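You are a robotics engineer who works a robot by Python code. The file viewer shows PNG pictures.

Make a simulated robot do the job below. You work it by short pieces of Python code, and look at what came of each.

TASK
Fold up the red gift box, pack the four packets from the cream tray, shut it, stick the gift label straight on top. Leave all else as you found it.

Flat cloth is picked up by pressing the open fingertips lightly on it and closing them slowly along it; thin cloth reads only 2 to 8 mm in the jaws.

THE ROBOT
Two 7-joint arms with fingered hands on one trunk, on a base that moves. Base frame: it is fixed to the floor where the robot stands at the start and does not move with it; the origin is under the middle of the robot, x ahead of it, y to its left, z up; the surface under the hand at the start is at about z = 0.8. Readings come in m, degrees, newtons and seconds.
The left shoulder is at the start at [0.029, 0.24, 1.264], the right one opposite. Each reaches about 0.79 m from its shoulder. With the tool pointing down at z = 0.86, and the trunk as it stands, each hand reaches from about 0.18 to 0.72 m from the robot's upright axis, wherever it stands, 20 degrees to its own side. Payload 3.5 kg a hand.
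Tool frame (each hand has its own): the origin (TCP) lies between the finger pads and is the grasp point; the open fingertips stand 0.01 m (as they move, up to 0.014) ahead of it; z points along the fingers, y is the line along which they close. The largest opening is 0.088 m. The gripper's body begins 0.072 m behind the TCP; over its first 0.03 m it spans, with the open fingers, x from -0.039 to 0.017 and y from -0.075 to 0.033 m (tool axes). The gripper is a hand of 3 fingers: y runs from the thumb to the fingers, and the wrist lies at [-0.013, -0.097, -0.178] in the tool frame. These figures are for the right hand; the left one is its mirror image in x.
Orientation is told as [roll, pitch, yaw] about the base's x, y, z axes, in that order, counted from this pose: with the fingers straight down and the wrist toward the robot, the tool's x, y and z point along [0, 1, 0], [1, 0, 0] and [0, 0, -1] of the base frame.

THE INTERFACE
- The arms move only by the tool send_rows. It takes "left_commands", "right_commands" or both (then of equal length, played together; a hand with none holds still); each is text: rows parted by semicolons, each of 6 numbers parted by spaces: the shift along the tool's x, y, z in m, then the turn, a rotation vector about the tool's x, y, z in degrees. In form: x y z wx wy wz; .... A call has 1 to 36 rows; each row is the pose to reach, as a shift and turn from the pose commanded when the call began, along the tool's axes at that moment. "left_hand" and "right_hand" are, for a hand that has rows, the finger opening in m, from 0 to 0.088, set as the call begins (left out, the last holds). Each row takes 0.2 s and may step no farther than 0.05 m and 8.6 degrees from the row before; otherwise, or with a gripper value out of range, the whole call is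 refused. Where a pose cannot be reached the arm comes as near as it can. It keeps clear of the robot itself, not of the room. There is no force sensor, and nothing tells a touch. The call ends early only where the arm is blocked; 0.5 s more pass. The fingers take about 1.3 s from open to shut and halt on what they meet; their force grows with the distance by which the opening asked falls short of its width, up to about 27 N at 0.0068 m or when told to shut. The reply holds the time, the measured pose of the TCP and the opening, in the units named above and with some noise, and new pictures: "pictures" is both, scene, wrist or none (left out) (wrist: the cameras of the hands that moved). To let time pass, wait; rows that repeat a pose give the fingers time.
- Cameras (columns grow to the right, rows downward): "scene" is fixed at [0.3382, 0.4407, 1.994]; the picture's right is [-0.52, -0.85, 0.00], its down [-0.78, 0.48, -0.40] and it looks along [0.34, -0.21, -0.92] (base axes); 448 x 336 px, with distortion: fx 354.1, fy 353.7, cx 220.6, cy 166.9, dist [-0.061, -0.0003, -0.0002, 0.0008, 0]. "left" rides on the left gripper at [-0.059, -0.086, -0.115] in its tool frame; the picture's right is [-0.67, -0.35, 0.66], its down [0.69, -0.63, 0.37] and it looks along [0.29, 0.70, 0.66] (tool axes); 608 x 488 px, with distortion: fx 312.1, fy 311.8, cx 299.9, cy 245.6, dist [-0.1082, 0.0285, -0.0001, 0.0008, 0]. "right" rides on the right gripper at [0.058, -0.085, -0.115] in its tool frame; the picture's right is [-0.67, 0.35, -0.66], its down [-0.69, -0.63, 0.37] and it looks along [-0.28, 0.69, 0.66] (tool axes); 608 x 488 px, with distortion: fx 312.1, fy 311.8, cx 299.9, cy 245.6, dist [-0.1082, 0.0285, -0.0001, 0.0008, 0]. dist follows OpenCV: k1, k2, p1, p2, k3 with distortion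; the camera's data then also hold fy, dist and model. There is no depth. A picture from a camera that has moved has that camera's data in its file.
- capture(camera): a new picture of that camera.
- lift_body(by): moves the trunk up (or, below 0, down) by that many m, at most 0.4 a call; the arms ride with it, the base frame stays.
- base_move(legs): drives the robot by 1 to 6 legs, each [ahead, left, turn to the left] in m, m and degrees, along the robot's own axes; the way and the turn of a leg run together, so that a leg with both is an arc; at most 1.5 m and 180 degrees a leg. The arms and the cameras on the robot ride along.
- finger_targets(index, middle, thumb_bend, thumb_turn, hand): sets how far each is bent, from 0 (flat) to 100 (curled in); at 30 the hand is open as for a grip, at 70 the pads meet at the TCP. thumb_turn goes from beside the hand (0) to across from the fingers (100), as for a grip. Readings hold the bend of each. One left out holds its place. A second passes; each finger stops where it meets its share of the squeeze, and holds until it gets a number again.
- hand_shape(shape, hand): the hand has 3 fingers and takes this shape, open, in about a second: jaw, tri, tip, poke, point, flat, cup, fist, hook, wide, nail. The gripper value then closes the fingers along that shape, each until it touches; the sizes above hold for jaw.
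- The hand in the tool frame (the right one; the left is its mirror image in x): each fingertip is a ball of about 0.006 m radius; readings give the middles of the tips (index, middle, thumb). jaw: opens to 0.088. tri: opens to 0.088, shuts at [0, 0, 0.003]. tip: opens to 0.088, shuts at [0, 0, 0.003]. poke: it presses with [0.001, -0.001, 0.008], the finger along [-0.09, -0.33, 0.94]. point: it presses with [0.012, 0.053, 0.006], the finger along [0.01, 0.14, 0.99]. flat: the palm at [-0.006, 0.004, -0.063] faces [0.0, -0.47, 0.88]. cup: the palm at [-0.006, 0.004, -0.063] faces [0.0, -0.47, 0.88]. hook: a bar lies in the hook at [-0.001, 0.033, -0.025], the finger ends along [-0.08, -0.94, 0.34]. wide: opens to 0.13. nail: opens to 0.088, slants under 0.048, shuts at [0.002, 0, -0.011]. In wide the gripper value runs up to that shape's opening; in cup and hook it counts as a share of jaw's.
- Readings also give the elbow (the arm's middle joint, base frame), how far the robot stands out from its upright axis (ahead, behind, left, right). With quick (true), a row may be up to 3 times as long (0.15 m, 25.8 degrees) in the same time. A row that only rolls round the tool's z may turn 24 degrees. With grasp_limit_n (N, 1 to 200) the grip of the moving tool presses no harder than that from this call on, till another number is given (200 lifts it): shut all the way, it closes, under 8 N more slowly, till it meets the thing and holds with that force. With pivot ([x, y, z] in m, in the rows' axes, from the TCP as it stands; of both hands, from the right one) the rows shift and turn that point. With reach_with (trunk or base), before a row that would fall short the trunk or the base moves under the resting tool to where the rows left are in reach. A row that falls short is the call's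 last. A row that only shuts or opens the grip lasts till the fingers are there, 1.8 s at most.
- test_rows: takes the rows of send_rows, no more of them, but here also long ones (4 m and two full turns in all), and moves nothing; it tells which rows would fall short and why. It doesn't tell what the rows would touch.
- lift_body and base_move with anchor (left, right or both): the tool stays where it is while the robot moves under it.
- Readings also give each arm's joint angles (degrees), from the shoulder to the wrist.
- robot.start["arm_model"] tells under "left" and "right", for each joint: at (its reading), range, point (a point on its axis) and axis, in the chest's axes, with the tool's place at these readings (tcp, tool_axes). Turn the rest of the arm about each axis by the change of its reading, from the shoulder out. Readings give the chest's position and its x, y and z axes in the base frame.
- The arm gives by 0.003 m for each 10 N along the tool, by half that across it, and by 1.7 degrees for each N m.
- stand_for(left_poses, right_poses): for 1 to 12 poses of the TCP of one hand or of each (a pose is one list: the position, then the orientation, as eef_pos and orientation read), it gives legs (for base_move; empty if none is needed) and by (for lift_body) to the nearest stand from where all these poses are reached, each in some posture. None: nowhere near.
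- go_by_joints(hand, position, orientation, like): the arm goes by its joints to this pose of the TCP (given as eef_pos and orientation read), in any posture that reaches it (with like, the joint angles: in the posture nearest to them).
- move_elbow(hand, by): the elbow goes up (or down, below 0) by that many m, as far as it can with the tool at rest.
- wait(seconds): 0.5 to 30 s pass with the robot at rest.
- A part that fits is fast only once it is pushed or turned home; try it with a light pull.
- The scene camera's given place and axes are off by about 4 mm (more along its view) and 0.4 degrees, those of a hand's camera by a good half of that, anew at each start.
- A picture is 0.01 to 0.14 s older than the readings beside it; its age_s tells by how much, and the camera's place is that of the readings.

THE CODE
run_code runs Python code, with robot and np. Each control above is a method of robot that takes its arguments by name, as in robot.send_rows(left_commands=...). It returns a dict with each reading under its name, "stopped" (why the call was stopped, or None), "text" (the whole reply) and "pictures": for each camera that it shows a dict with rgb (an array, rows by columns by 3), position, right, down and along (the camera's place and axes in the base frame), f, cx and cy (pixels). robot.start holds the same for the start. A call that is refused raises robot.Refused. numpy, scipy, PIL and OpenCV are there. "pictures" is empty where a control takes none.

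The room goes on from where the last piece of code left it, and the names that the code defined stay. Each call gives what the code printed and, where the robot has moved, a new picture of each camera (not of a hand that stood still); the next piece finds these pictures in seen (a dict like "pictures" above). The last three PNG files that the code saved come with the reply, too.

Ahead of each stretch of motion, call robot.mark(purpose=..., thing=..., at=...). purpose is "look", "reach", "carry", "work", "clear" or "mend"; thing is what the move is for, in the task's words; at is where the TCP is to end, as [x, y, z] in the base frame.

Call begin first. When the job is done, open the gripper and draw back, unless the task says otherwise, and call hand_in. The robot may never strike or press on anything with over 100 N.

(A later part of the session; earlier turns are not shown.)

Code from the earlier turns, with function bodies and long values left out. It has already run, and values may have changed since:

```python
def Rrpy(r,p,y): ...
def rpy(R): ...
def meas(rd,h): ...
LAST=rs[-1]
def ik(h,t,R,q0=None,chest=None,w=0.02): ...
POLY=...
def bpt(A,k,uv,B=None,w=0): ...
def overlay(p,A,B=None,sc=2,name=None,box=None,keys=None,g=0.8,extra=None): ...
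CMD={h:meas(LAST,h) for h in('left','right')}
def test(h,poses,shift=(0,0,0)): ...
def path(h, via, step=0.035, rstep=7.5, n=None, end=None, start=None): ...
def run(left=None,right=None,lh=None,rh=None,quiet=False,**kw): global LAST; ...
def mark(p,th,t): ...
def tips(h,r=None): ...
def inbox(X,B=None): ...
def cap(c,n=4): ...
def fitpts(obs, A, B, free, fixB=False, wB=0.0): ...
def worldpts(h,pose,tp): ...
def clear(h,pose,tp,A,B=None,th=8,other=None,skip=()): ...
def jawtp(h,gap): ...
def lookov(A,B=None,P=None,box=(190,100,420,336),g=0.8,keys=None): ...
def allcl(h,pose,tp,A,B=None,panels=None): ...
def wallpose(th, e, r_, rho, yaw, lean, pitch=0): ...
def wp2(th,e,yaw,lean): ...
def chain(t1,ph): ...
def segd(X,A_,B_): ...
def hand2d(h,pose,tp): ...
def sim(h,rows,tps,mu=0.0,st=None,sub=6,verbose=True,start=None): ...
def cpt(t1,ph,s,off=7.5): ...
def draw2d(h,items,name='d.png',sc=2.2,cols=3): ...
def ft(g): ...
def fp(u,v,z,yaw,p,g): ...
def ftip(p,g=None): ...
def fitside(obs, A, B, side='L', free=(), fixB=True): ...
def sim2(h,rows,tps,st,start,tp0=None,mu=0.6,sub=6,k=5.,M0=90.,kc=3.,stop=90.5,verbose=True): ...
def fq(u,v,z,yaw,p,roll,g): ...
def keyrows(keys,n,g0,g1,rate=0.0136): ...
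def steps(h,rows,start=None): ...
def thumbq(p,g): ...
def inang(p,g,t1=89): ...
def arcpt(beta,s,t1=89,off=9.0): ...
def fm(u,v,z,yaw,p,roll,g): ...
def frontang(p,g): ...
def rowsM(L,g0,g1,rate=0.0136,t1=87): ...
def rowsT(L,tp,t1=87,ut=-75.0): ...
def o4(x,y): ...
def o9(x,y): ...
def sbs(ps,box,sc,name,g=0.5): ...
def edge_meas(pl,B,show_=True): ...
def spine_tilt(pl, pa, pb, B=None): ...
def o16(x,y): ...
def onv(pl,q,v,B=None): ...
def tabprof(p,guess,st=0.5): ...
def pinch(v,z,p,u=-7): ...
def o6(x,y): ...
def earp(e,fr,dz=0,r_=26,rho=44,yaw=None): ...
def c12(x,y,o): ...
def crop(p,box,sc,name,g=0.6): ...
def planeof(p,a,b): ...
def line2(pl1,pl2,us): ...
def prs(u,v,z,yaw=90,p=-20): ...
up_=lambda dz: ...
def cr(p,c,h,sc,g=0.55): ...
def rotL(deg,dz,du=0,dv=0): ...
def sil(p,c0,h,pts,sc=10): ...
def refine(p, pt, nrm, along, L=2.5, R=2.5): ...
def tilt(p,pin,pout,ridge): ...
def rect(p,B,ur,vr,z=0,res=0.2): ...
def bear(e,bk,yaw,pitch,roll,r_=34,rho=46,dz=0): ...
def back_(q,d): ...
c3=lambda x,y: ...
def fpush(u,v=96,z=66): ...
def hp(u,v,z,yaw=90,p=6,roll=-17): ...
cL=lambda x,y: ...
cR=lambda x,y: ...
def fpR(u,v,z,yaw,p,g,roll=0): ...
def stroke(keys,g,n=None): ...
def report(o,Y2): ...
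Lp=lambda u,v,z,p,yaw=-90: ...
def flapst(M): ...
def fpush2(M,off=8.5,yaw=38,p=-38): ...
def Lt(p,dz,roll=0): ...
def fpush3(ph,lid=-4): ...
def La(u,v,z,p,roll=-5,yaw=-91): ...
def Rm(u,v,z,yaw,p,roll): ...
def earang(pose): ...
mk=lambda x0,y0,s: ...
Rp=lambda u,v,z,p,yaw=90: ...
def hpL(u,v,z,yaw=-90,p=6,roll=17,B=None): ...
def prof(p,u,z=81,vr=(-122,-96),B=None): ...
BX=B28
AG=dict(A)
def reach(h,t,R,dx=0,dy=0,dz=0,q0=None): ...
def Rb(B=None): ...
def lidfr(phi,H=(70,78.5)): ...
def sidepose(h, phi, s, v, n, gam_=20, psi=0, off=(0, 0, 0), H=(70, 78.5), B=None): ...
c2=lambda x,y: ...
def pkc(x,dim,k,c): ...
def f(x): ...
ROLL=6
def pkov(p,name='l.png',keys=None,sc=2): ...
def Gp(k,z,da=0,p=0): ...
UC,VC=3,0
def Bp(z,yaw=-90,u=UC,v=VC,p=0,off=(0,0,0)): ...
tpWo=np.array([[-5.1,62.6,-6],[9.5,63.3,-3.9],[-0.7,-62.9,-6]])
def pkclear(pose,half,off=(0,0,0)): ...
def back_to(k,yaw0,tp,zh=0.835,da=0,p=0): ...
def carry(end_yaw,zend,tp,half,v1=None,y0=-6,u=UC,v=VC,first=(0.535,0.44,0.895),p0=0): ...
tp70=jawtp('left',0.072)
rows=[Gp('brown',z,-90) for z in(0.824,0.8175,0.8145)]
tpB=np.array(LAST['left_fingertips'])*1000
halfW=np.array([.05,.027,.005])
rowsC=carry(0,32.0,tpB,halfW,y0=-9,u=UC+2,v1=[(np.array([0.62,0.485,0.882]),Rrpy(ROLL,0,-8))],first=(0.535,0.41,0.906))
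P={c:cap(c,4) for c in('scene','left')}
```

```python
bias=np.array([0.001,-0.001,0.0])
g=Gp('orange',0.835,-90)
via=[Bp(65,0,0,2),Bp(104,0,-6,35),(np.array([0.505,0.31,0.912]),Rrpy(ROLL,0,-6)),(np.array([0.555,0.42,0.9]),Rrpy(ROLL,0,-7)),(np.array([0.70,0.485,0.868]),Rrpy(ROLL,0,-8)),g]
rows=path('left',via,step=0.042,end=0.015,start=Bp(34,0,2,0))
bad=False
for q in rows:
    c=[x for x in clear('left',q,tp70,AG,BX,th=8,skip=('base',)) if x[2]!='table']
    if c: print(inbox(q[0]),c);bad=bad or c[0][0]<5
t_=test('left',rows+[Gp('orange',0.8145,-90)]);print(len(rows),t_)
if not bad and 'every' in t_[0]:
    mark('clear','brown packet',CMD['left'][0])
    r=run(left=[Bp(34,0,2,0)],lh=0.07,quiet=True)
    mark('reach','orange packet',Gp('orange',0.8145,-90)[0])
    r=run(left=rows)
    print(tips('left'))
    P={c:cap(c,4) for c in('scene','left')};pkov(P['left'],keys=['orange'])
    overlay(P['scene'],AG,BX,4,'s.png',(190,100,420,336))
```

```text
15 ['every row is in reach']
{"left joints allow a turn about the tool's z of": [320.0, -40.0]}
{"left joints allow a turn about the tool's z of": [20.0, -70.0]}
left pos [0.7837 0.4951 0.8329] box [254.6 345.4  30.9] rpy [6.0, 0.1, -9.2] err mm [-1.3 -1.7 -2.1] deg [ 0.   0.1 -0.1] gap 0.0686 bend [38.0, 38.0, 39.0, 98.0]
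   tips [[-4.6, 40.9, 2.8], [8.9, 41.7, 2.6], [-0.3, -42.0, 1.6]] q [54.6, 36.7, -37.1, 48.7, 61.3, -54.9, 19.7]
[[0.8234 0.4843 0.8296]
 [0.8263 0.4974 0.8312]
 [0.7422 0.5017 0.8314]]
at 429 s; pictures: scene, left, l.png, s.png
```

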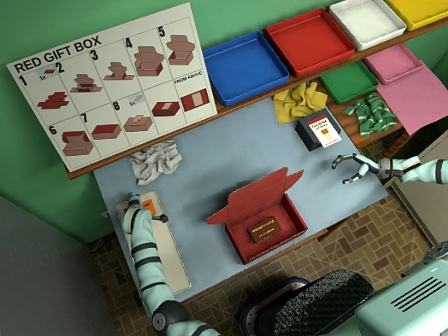

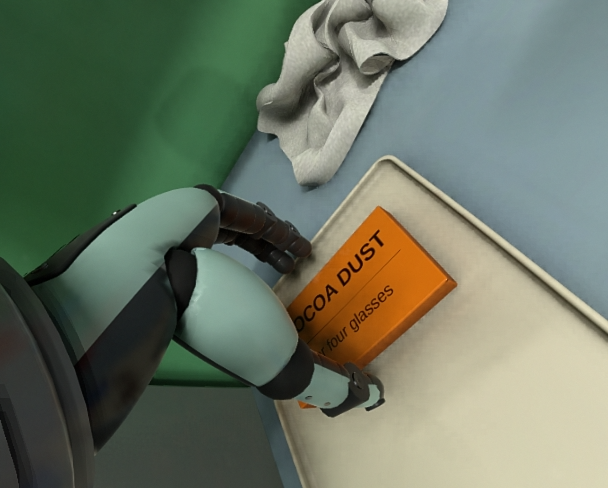

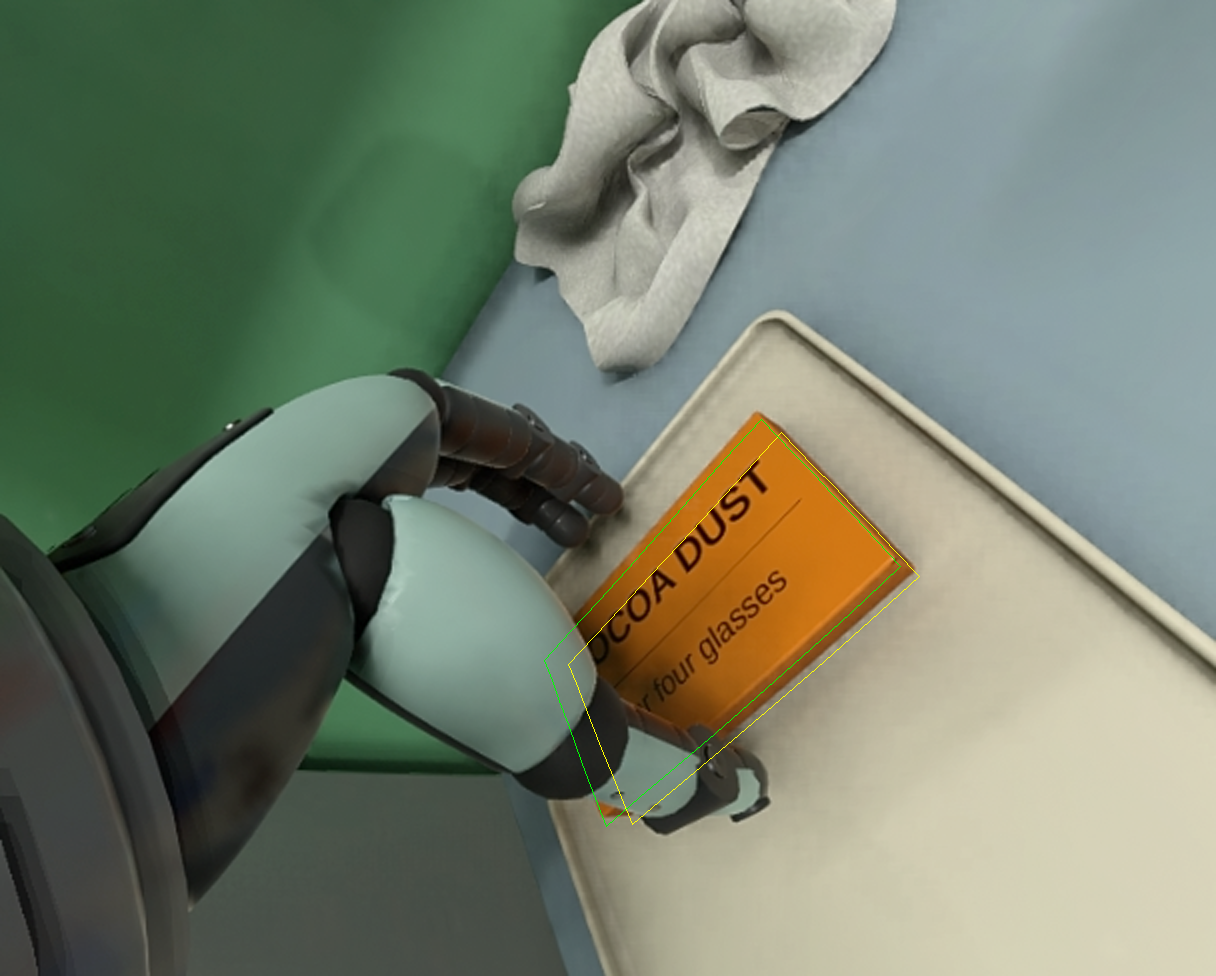

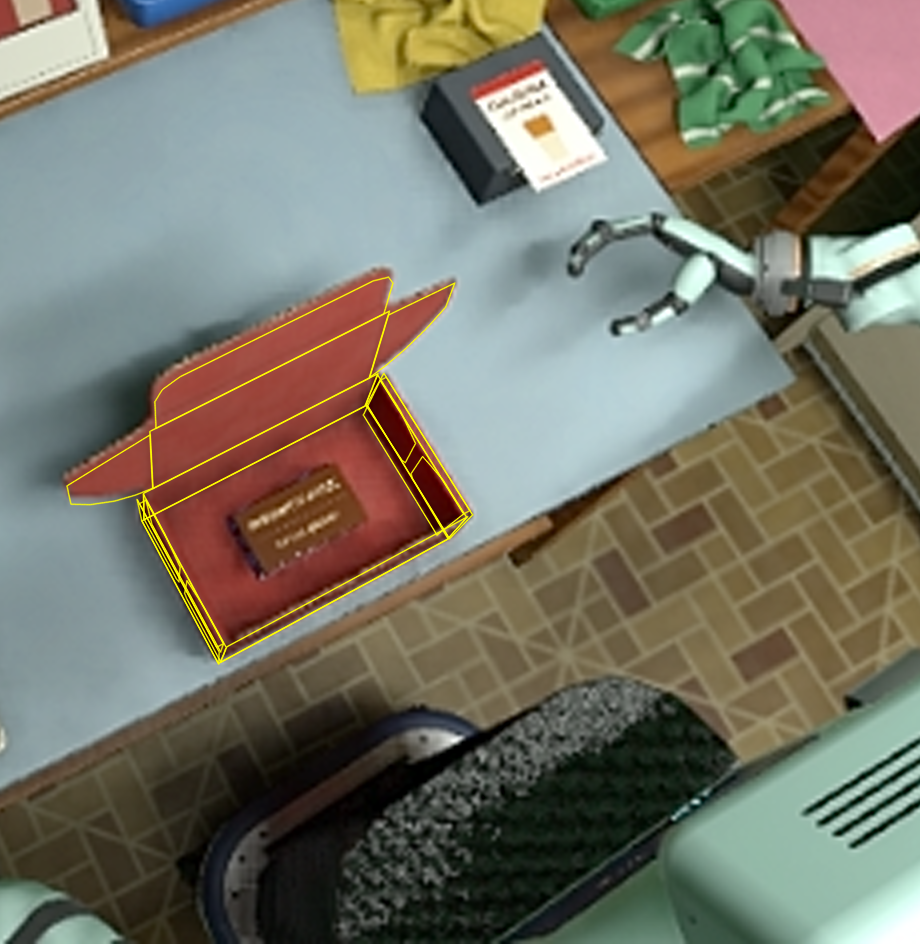

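```python
bias=np.array([-0.0005,-0.0015,0.0])
rows=[Gp('orange',z,-90) for z in(0.824,0.8175,0.8145)]
r=run(left=rows);print(tips('left'))
r=run(left=[rows[-1]],lh=0.0);print(tips('left'))
mark('carry','orange packet',Bp(42,0)[0])
r=run(left=[Gp('orange',z,-90) for z in(0.821,0.832)]+[(Gp('orange',0.848,-90)[0]+[-0.012,-0.002,0],Gp('orange',0.848,-90)[1])])
P={c:cap(c,4) for c in('left',)};pkov(P['left'],keys=['orange'])
tpB=np.array(LAST['left_fingertips'])*1000
rowsC=carry(0,42.5,tpB,halfW,y0=-9,u=UC+1,v=1.5,v1=[(np.array([0.65,0.475,0.882]),Rrpy(ROLL,0,-8))],first=(0.54,0.41,0.906))
```

```text
{"left joints allow a turn about the tool's z of": [10.0, -60.0]}
left pos [0.7863 0.4951 0.8127] box [257.2 345.6  10.7] rpy [6.0, 0.0, -9.2] err mm [-0.2 -2.2 -1.8] deg [ 0.  -0.  -0.1] gap 0.0686 bend [38.0, 38.0, 39.0, 98.0]
   tips [[-4.6, 40.9, 2.8], [8.9, 41.7, 2.6], [-0.3, -42.0, 1.6]] q [55.6, 34.0, -37.4, 42.1, 61.2, -50.5, 15.2]
[[0.826  0.4843 0.8094]
 [0.8289 0.4974 0.811 ]
 [0.7448 0.5017 0.8111]]
{"left joints allow a turn about the tool's z of": [10.0, -60.0]}
left pos [0.7862 0.4952 0.8131] box [257.1 345.6  11.1] rpy [6.1, -0.1, -9.1] err mm [-0.3 -2.1 -1.4] deg [ 0.1 -0.1 -0. ] gap 0.0507 bend [47.0, 47.0, 48.0, 99.0]
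   tips [[-6.1, 31.7, 2.4], [9.2, 31.9, 3.4], [0.3, -31.9, 2.1]] q [55.5, 34.0, -37.3, 42.3, 61.2, -50.4, 15.1]
[[0.8166 0.4844 0.8101]
 [0.8192 0.4995 0.8108]
 [0.7548 0.5008 0.811 ]]
{"left joints allow a turn about the tool's z of": [30.0, -80.0]}
left pos [0.7745 0.4962 0.8492] box [245.4 345.8  47.2] rpy [6.2, 0.2, -9.2] err mm [0.  0.9 1.2] deg [ 0.2  0.2 -0.1] gap 0.0486 bend [47.0, 47.0, 48.0, 100.0]
   tips [[-5.0, 30.4, 2.8], [9.9, 30.9, 2.9], [-0.2, -30.9, 3.3]] q [52.6, 39.6, -36.0, 56.5, 61.3, -59.6, 24.5]
[ 4.1  3.7 68.7] [(12, 'middle', 'lid', (165, 11, 20))] (38, 'back')
[ 4.1  1.9 52.8] [(10, 'middle', 'lid', (149, 9, 18)), (11, 'middle', 'back', (150, 9, 18))] (38, 'back')
[ 4.   1.5 42.5] [(10, 'middle', 'back', (139, 8, 18)), (11, 'middle', 'lid', (139, 8, 18))] (38, 'back')
16 ['every row is in reach']
at 433 s; pictures: scene, left, l.png
```

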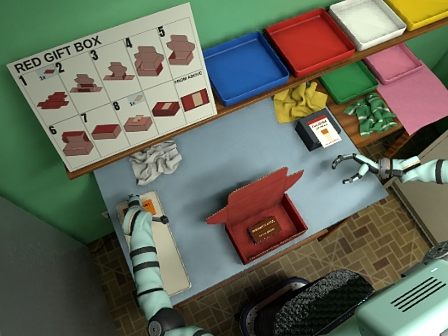

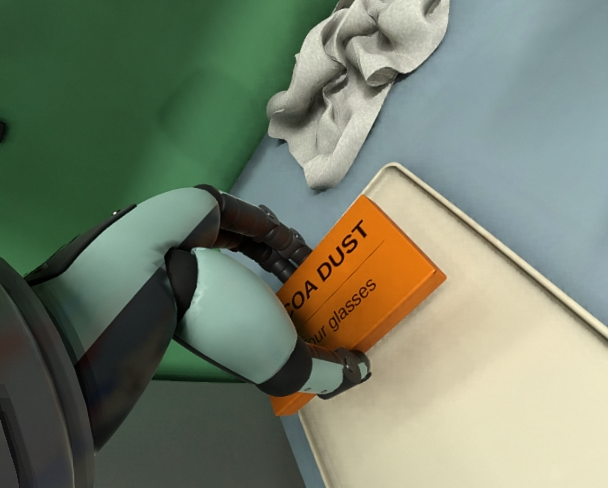

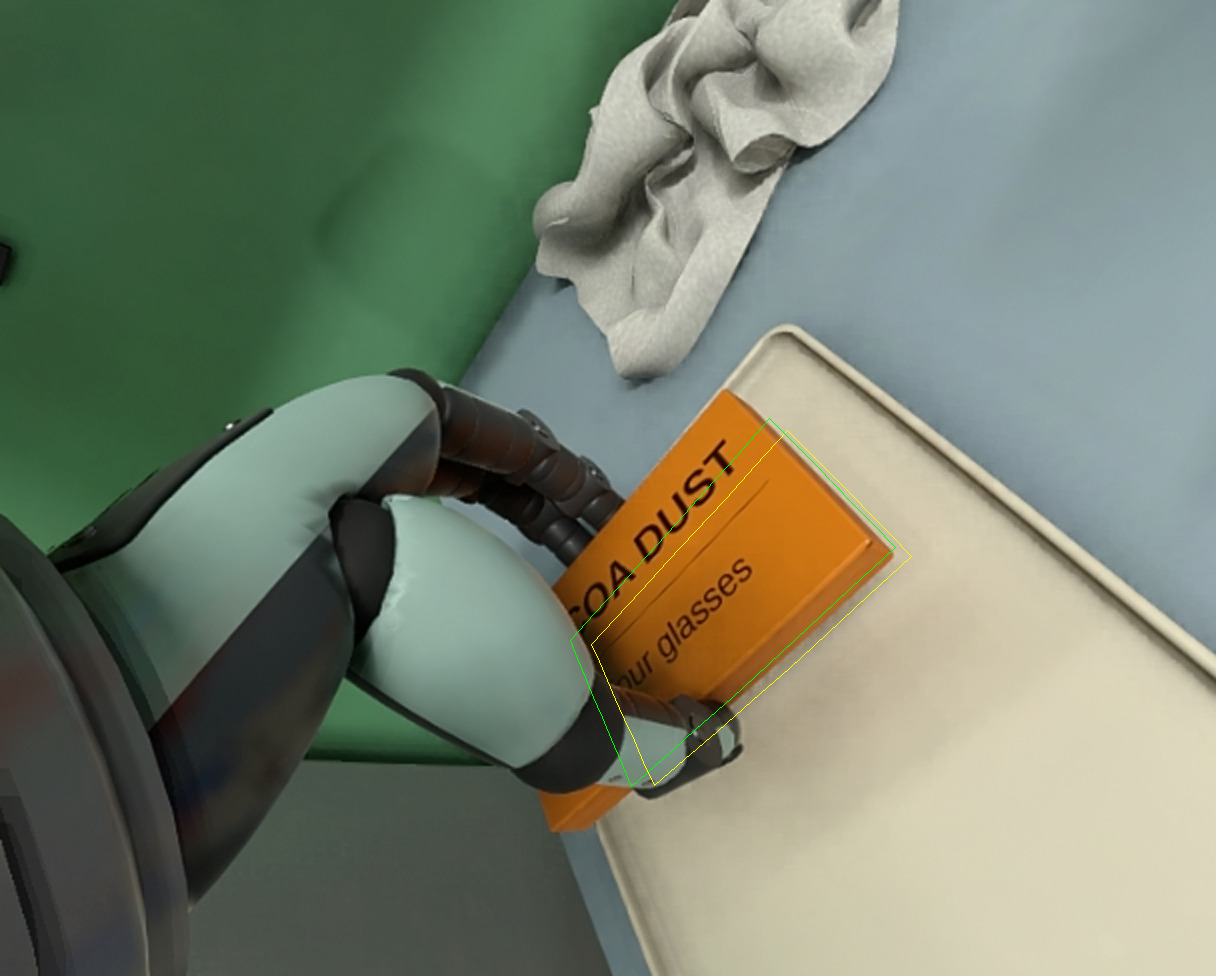

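```python
rowsC=carry(0,40.5,tpB,halfW,y0=-9,u=2,v=2,v1=[(np.array([0.65,0.475,0.882]),Rrpy(ROLL,0,-8))],first=(0.54,0.41,0.906))
r=run(left=rowsC)
print(inbox(tips('left')))
P={c:cap(c,4) for c in('scene','left')}
overlay(P['left'],AG,BX,2,'l.png',g=0.8)
```

```text
[ 2.   2.  40.5] [(12, 'middle', 'back', (137, 9, 20))] (40, 'back')
16 ['every row is in reach']
{"left joints allow a turn about the tool's z of": [320.0, -40.0]}
left pos [0.5061 0.1637 0.845 ] box [ 0.3 -4.2 43. ] rpy [6.1, -0.2, -4.2] err mm [-2.2 -6.   2.5] deg [ 0.1 -0.2 -0.3] gap 0.0486 bend [48.0, 48.0, 49.0, 100.0]
   tips [[-4.9, 30.0, 3.3], [9.9, 30.9, 2.9], [0.7, -31.5, 2.4]] q [45.8, 16.3, -64.9, 108.3, 50.1, -125.5, 115.9]
[[ 30.2  -8.8  39.3]
 [ 31.2   5.8  41.3]
 [-31.2  -3.1  40.6]]
at 436 s; pictures: scene, left, l.png
```

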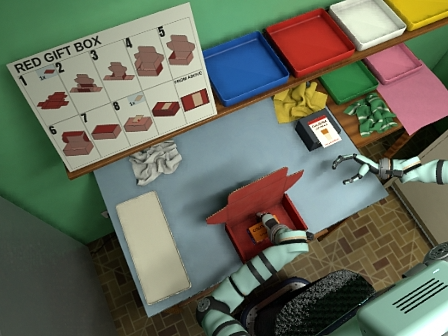

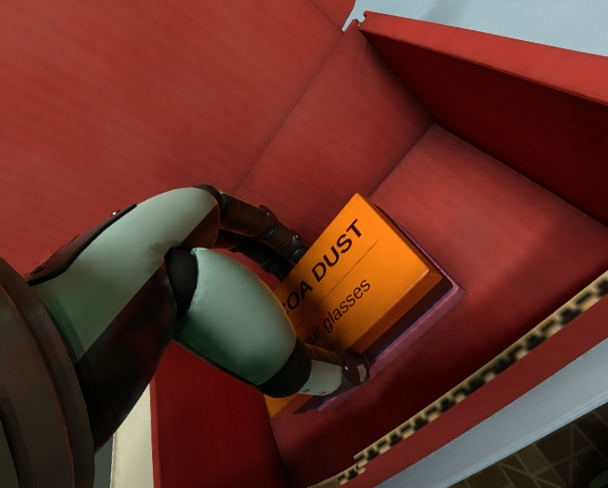

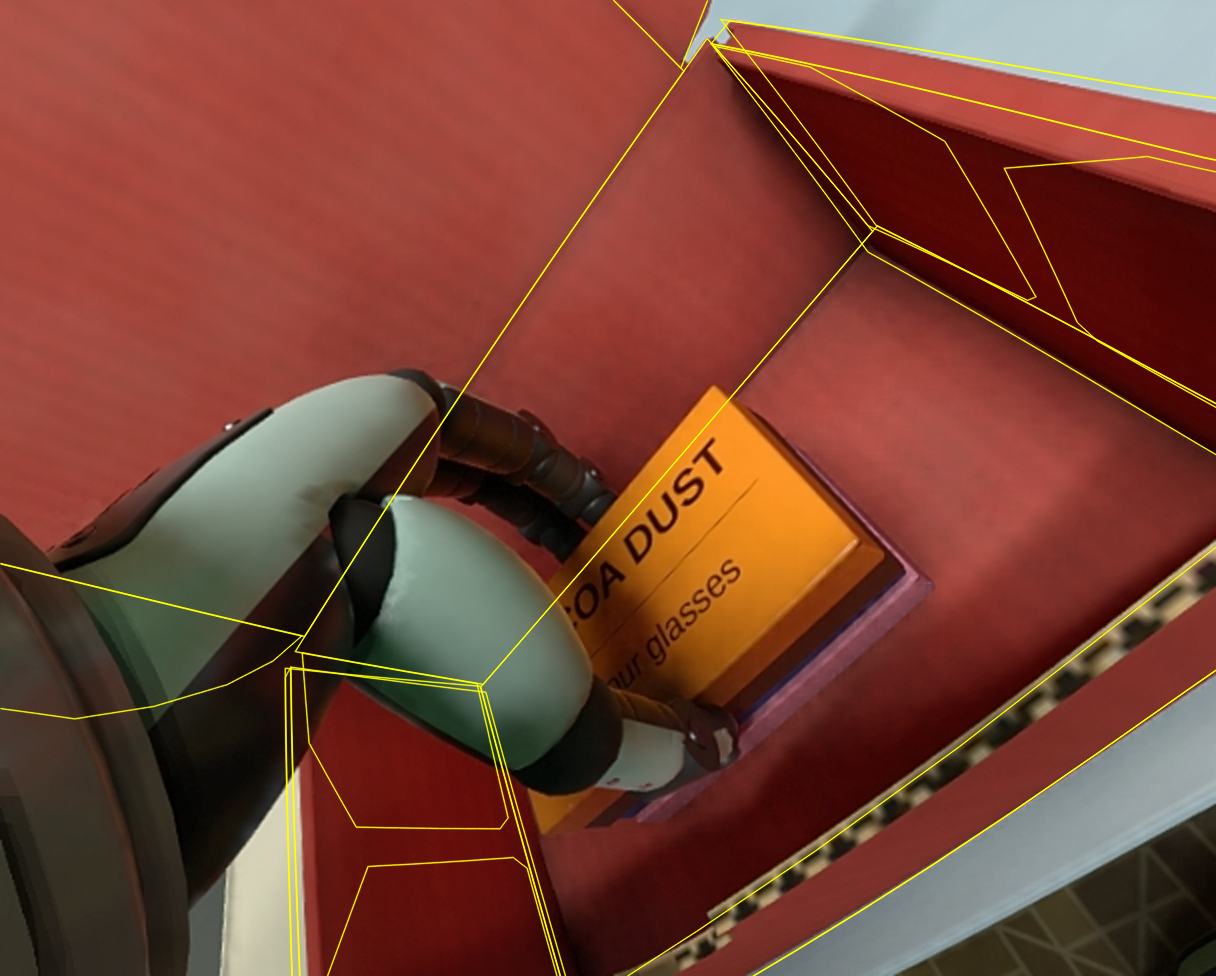

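```python
P={c:cap(c,6) for c in('scene','left','right')}
crop(P['right'],(0,140,280,488),3.3,'a.png',0.75)
crop(P['scene'],(200,155,330,275),8,'c.png',0.9)
print(inbox(meas(LAST,'right')[0]),rpy(meas(LAST,'right')[1]),LAST['right_joint angles'],inbox(CMD['right'][0]))
```

```text
[  20.9 -267.4  173.3] [69.8 -0.2 -3.9] [24.2, 96.7, -58.6, 116.3, 37.4, 30.6, 94.6] [  22.4 -265.1  174.7]
at 436 s; pictures: a.png, c.png
```

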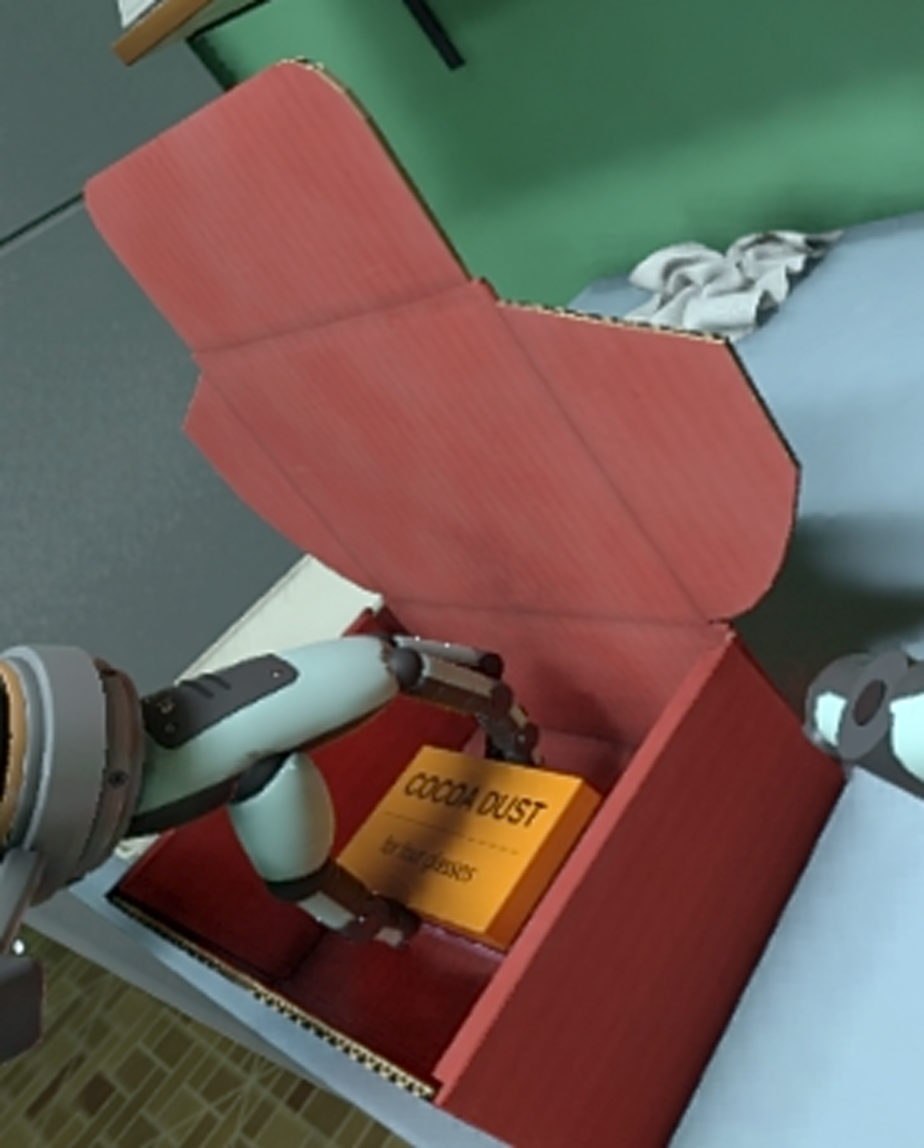

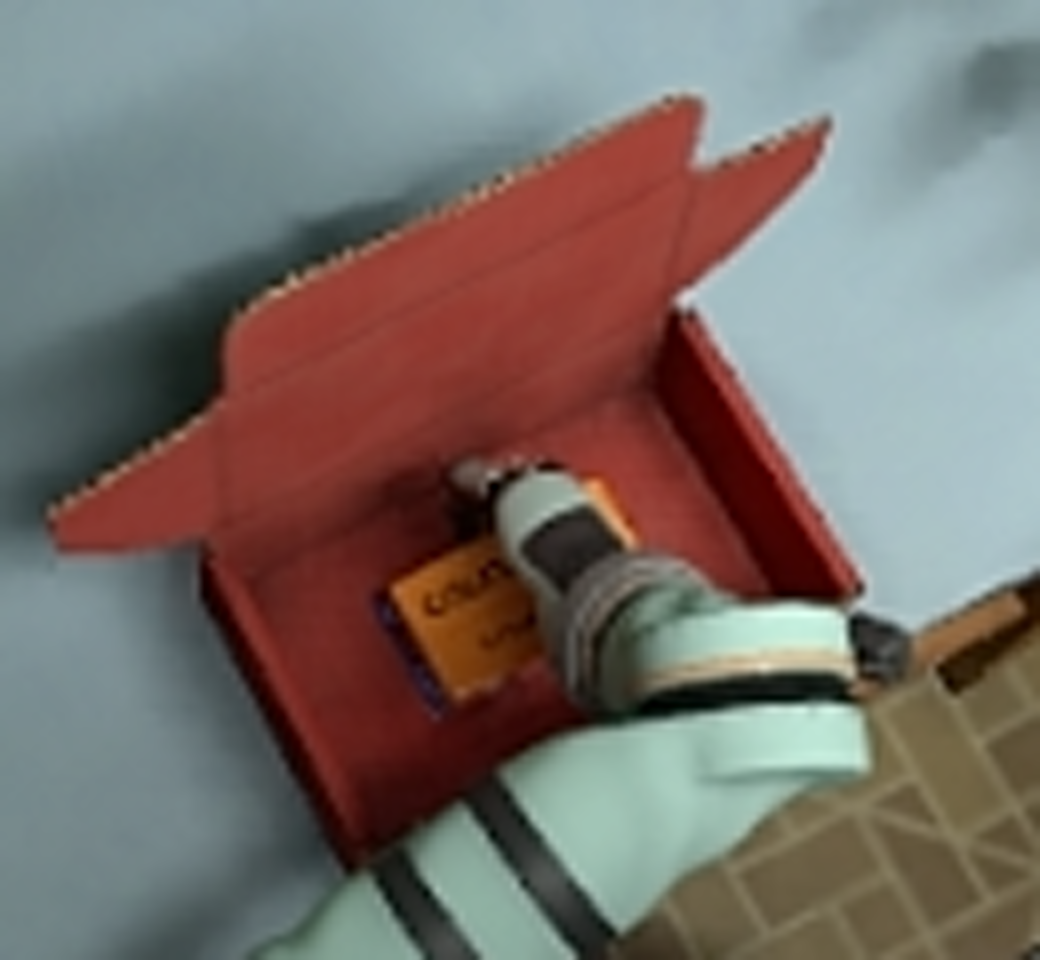

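```python
a_,c_=mk(0,140,3.3),mk(200,155,8);R_,S_=P['right'],P['scene']
obs=[(R_,a_(483,281),'lid',(274,-102)),(R_,a_(192,352),'lid',(274,102)),(R_,a_(708,623),'lid',(146,-102)),(R_,a_(378,598),'lid',(146,102)),(R_,a_(728,341),'flapR',(245,-171)),(R_,a_(799,467),'flapR',(202,-171)),(R_,a_(183,428),'flapL',(245,171)),
(R_,a_(437,1093),'front',(-146,-110.5)),(R_,a_(108,900),'front',(-146,110.5)),(R_,a_(848,770),'base',(68,-113.7),-0.5),(R_,a_(735,634),'outR',(68,-192)),
(S_,c_(832,118),'flapR',(245,-171)),(S_,c_(46,518),'flapL',(245,171)),(S_,c_(697,166),'lid',(274,-102)),(S_,c_(222,402),'lid',(274,102)),(S_,c_(860,590),'outR',(-68,-192)),(S_,c_(352,872),'base',(-68,113.7),-0.5)]
A,B29=fitpts(obs,dict(AG),BX,['front','back','lid','flapR','flapL'])
BX=B29;AG=dict(A)
_=lookov(AG,BX,P)
hp_=inbox(bpt(AG,'lid',(146,0),BX))[0];tp_=inbox(bpt(AG,'lid',(274,0),BX))[0];print(hp_,tp_)
HG=(hp_[0],hp_[2]);PH0=np.degrees(np.arctan2(hp_[0]-tp_[0],tp_[2]-hp_[2]));print(HG,PH0)
```

```text
c [0.51   0.1673] yaw -4.29 {'front': 87.8, 'back': 88.4, 'lid': -4.1, 'flapR': -4.7, 'flapL': -0.4} res [3.1 6.3 2.4 7.4 1.  2.3 3.1 0.8 2.9 2.5 0.3 2.4 1.2 1.9 3.6 2.9 3.2]
[69.6 -0.  77.2] [ 82.2   0.  204.6]
(np.float64(69.6), np.float64(77.2)) -5.648247373735267
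at 436 s; pictures: s.png, l.png, r.png
```

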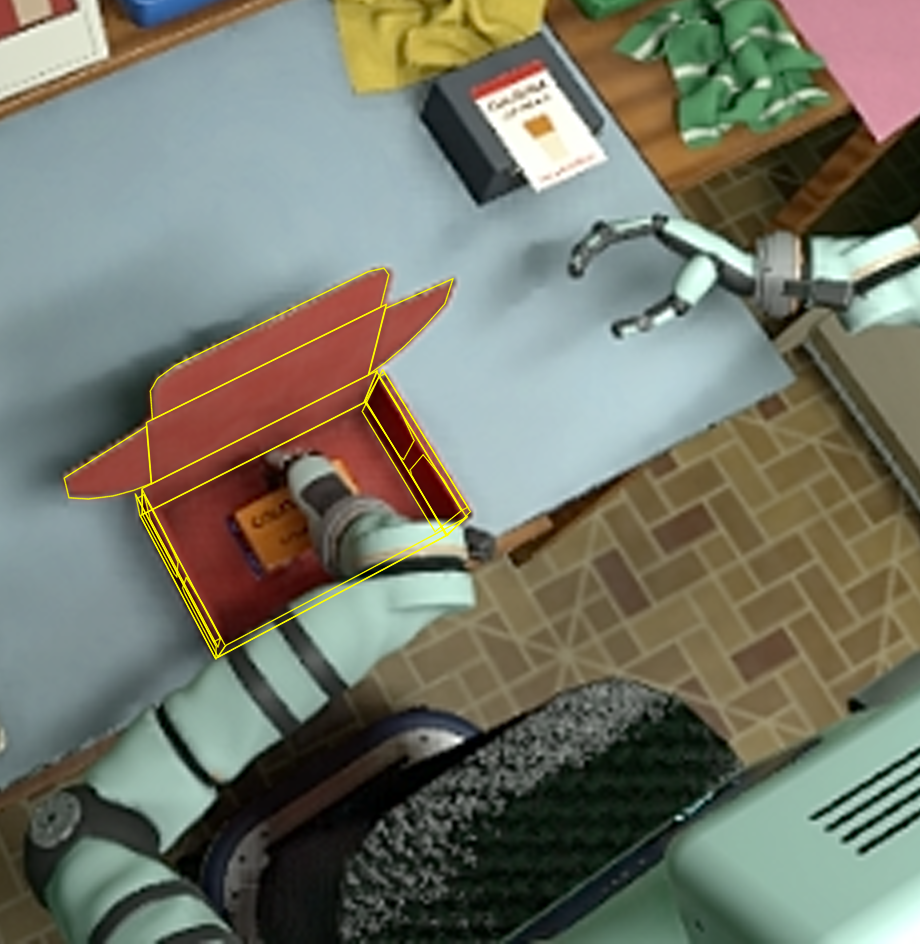

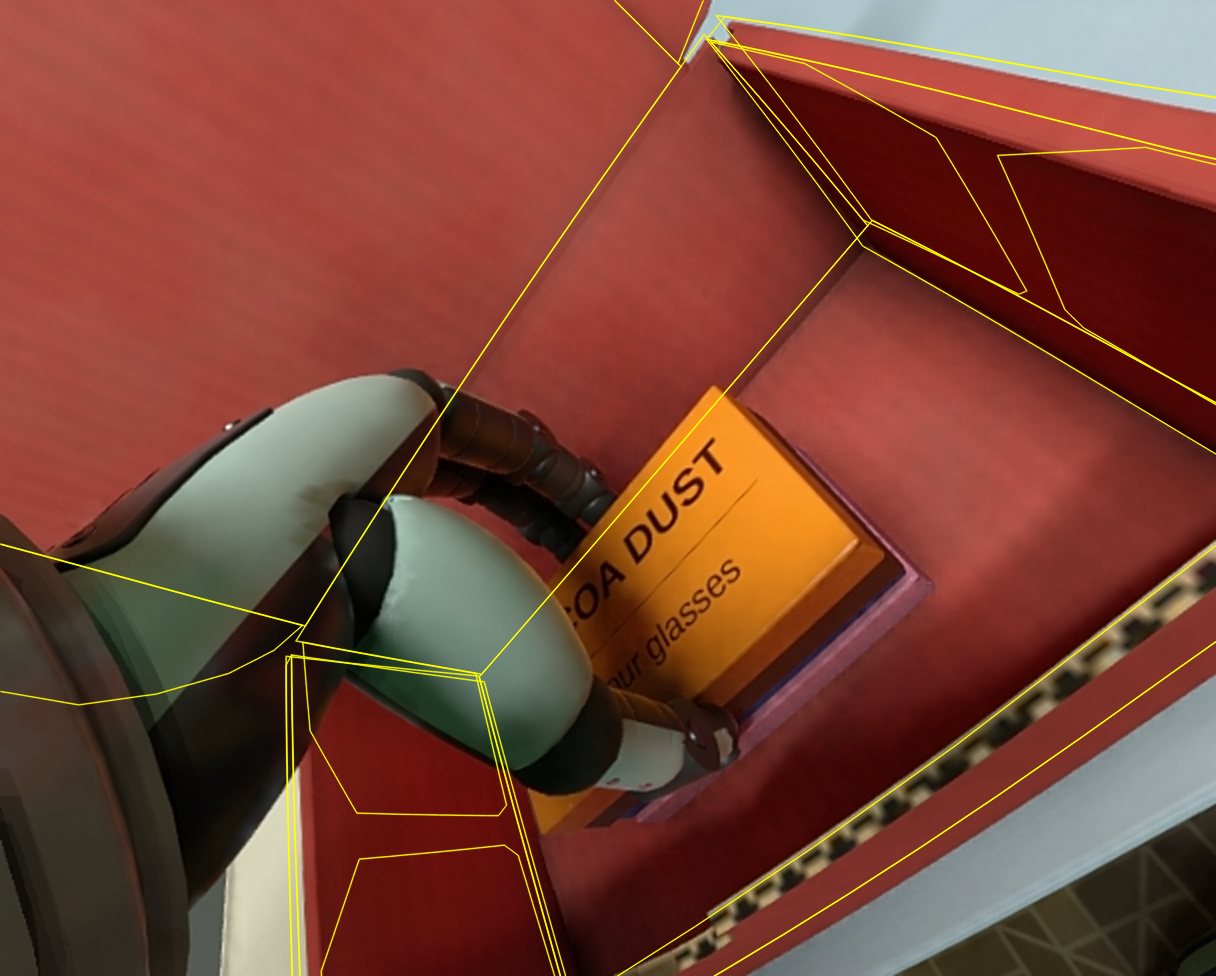

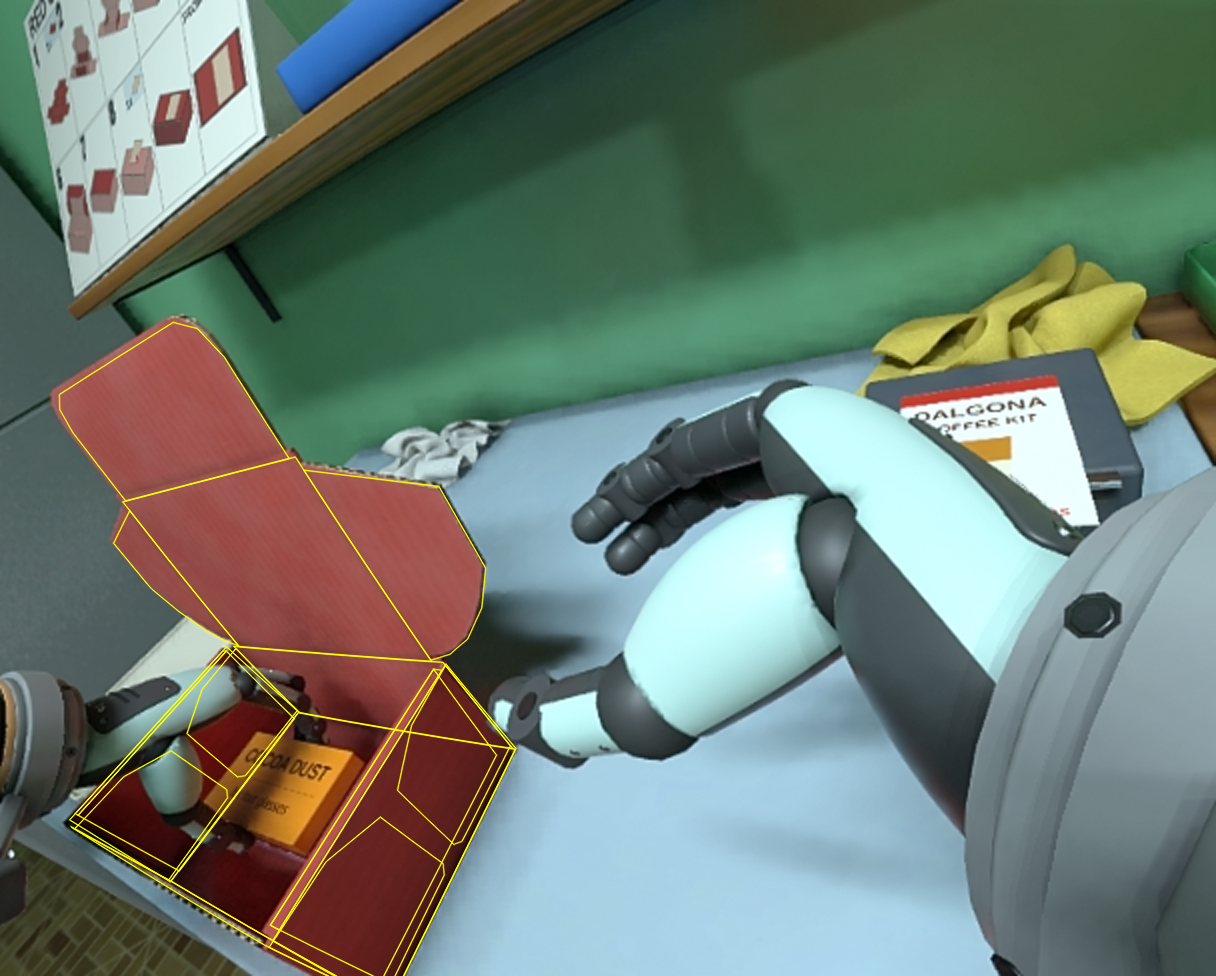

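```python
thR=np.array([0,-28.8,2.1])/1000;tpRo=jawtp('right',0.045)
def fk_(h,a,n,s=85,phi=None,g=20,psi=0,off=thR): return sidepose(h,PH0 if phi is None else phi,s,102+a,n,g,psi,off,HG)
sweep=[(53,16),(52,2),(48.8,-19.5),(41,-30),(30.5,-38),(19,-41.5),(7.5,-42),(-7.3,-42),(-22,-40)]
appr=[(135,-20,92),(105,18,88),(75,27,85)]
rowsA=path('right',[fk_('right',*k) for k in appr]+[fk_('right',57,21)],step=0.035,end=0.015)
rowsS=path('right',[fk_('right',a,n,85+7*max(0,(20-a)/42)) for a,n in sweep],step=0.013,start=rowsA[-1])
WL=worldpts('left',meas(LAST,'left'),np.array(LAST['left_fingertips'])*1000)
def flapang(h,pose,tp,A):
    k='flapL' if h=='left' else 'flapR'
    for b in range(178,-8,-2):
        if min(v[0] for v in allcl(h,pose,tp,dict(A,**{k:b}),BX,panels=[k]).values())<0: return b+2
    return A[k]
for p in rowsA+rowsS:
    b=flapang('right',p,tpRo,AG);A=dict(AG,flapR=b)
    print(inbox(p[0]+p[1]@thR),b,clear('right',p,tpRo,A,BX,th=8,other=WL,skip=('flapR',)),clear('left',meas(LAST,'left'),np.array(LAST['left_fingertips'])*1000,A,BX,th=12,skip=[k for k in POLY if k!='flapR']))
for b in(140,150,160,170): print(b,clear('left',meas(LAST,'left'),np.array(LAST['left_fingertips'])*1000,dict(AG,flapR=b),BX,th=25,skip=[k for k in POLY if k!='flapR']))
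print(test('right',rowsA+rowsS))
q=None
for p in (rowsA+rowsS)[::2]: q,rs,_=ik('right',p[0],p[1],q);print(q.round(),round(rs,1))
```

```text
[  22.5 -254.   173.8] -4.721545314524611 [] []
[  51.8 -240.6  171.6] -4.721545314524611 [] []
[  79.3 -224.4  167.2] -4.721545314524611 [] []
[  99.5 -200.3  161.8] -4.721545314524611 [] []
[ 104.6 -175.2  159.1] -4.721545314524611 [] []
[  98.9 -159.   159.7] -4.721545314524611 [] []
[  88.2 -154.4  160.8] 4 [] []
[  76.  -153.6  162. ] 14 [] []
[  63.9 -152.1  163.2] 28 [] []
[  52.8 -147.4  164.3] 40 [] []
[  44.2 -138.8  165.1] 54 [] []
[  38.4 -128.1  165.7] 68 [] []
[  36.5 -116.1  166.7] 84 [] []
[  36.4 -104.   168.9] 100 [(6, 'index', 'lid', (238, -101, -15)), (7, 'middle', 'lid', (225, -106, -15))] []
[ 36.8 -92.  170.9] 116 [(6, 'index', 'lid', (240, -89, -15)), (6, 'middle', 'lid', (227, -94, -15))] []
[ 38.8 -80.  172.7] 130 [] []
140 []
150 []
160 []
170 []
['every row is in reach']
[ 36.  92. -66. 111.  30.  26. 110.] 0.0
[ 51.  83. -76. 102.  24.  22. 122.] 0.0
[ 54.  74. -75.  99.  26.  15. 123.] 0.0
[ 49.  73. -69. 104.  28.   8. 122.] 0.0
[ 43.  75. -63. 110.  29.   4. 121.] 0.0
[ 37.  74. -57. 115.  29.  -2. 122.] 0.0
[ 35.  71. -54. 117.  29.  -8. 123.] 0.0
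[ 36.  67. -53. 118.  29. -13. 125.] 0.0
at 436 s; pictures: scene
```

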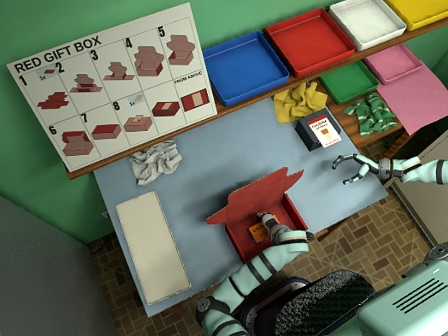

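```python
cL=CMD['left'];rowsL=[(cL[0]+[0,0,-0.002],cL[1]),(cL[0]+[0,0,-0.004],cL[1])]
mark('reach','right lid flap of the red gift box',rowsA[-1][0])
r=run(left=rowsL,right=rowsA)
print(inbox(tips('right')))
mark('work','right lid flap of the red gift box',rowsS[-1][0])
r=run(right=rowsS[:7])
print(inbox(tips('right')))
P=lookov(dict(AG,flapR=84),BX)
```

```text
{"left joints allow a turn about the tool's z of": [320.0, -40.0], "right joints allow a turn about the tool's z of": [50.0, -120.0]}
left pos [0.5072 0.1665 0.8409] box [-2.7 -1.  38.9] rpy [6.0, -0.1, -4.2] err mm [-1.1 -3.2  2.4] deg [-0.  -0.1 -0.3] gap 0.0477 bend [49.0, 48.0, 49.0, 100.0]
   tips [[-4.9, 30.0, 3.3], [8.4, 30.2, 2.2], [0.4, -31.5, 2.5]] q [45.7, 16.7, -65.6, 107.9, 49.1, -123.9, 115.5]
right pos [ 0.6259 -0.0059  0.9592] box [ 128.5 -164.   157.2] rpy [70.2, 5.6, -4.3] err mm [ 0.7 -3.1 -0.4] deg [ 0.2 -0.1 -0. ] gap 0.0454 bend [50.0, 50.0, 50.0, 100.0]
   tips [[5.3, 27.3, 3.5], [-8.9, 29.2, 3.0], [0.0, -28.8, 2.1]] q [50.2, 73.9, -70.4, 102.3, 25.0, 10.0, 125.5]
[[ 156.1 -158.9  158.3]
 [ 156.7 -164.2  145. ]
 [  99.8 -162.   159.3]]
{"right joints allow a turn about the tool's z of": [130.0, -360.0]}
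right pos [0.5674 0.0414 0.9668] box [  66.7 -121.2  164.8] rpy [70.2, 5.6, -4.3] err mm [ 1.2 -3.2  0.2] deg [ 0.2 -0.1 -0. ] gap 0.0442 bend [50.0, 50.0, 52.0, 100.0]
   tips [[5.3, 27.3, 3.5], [-8.9, 29.2, 3.0], [-0.6, -27.4, 2.8]] q [34.1, 71.5, -53.2, 118.2, 28.9, -7.6, 123.2]
[[  94.2 -116.1  165.9]
 [  94.8 -121.4  152.6]
 [  39.2 -118.8  166. ]]
at 440 s; pictures: scene, right, left, s.png, l.png, r.png
```

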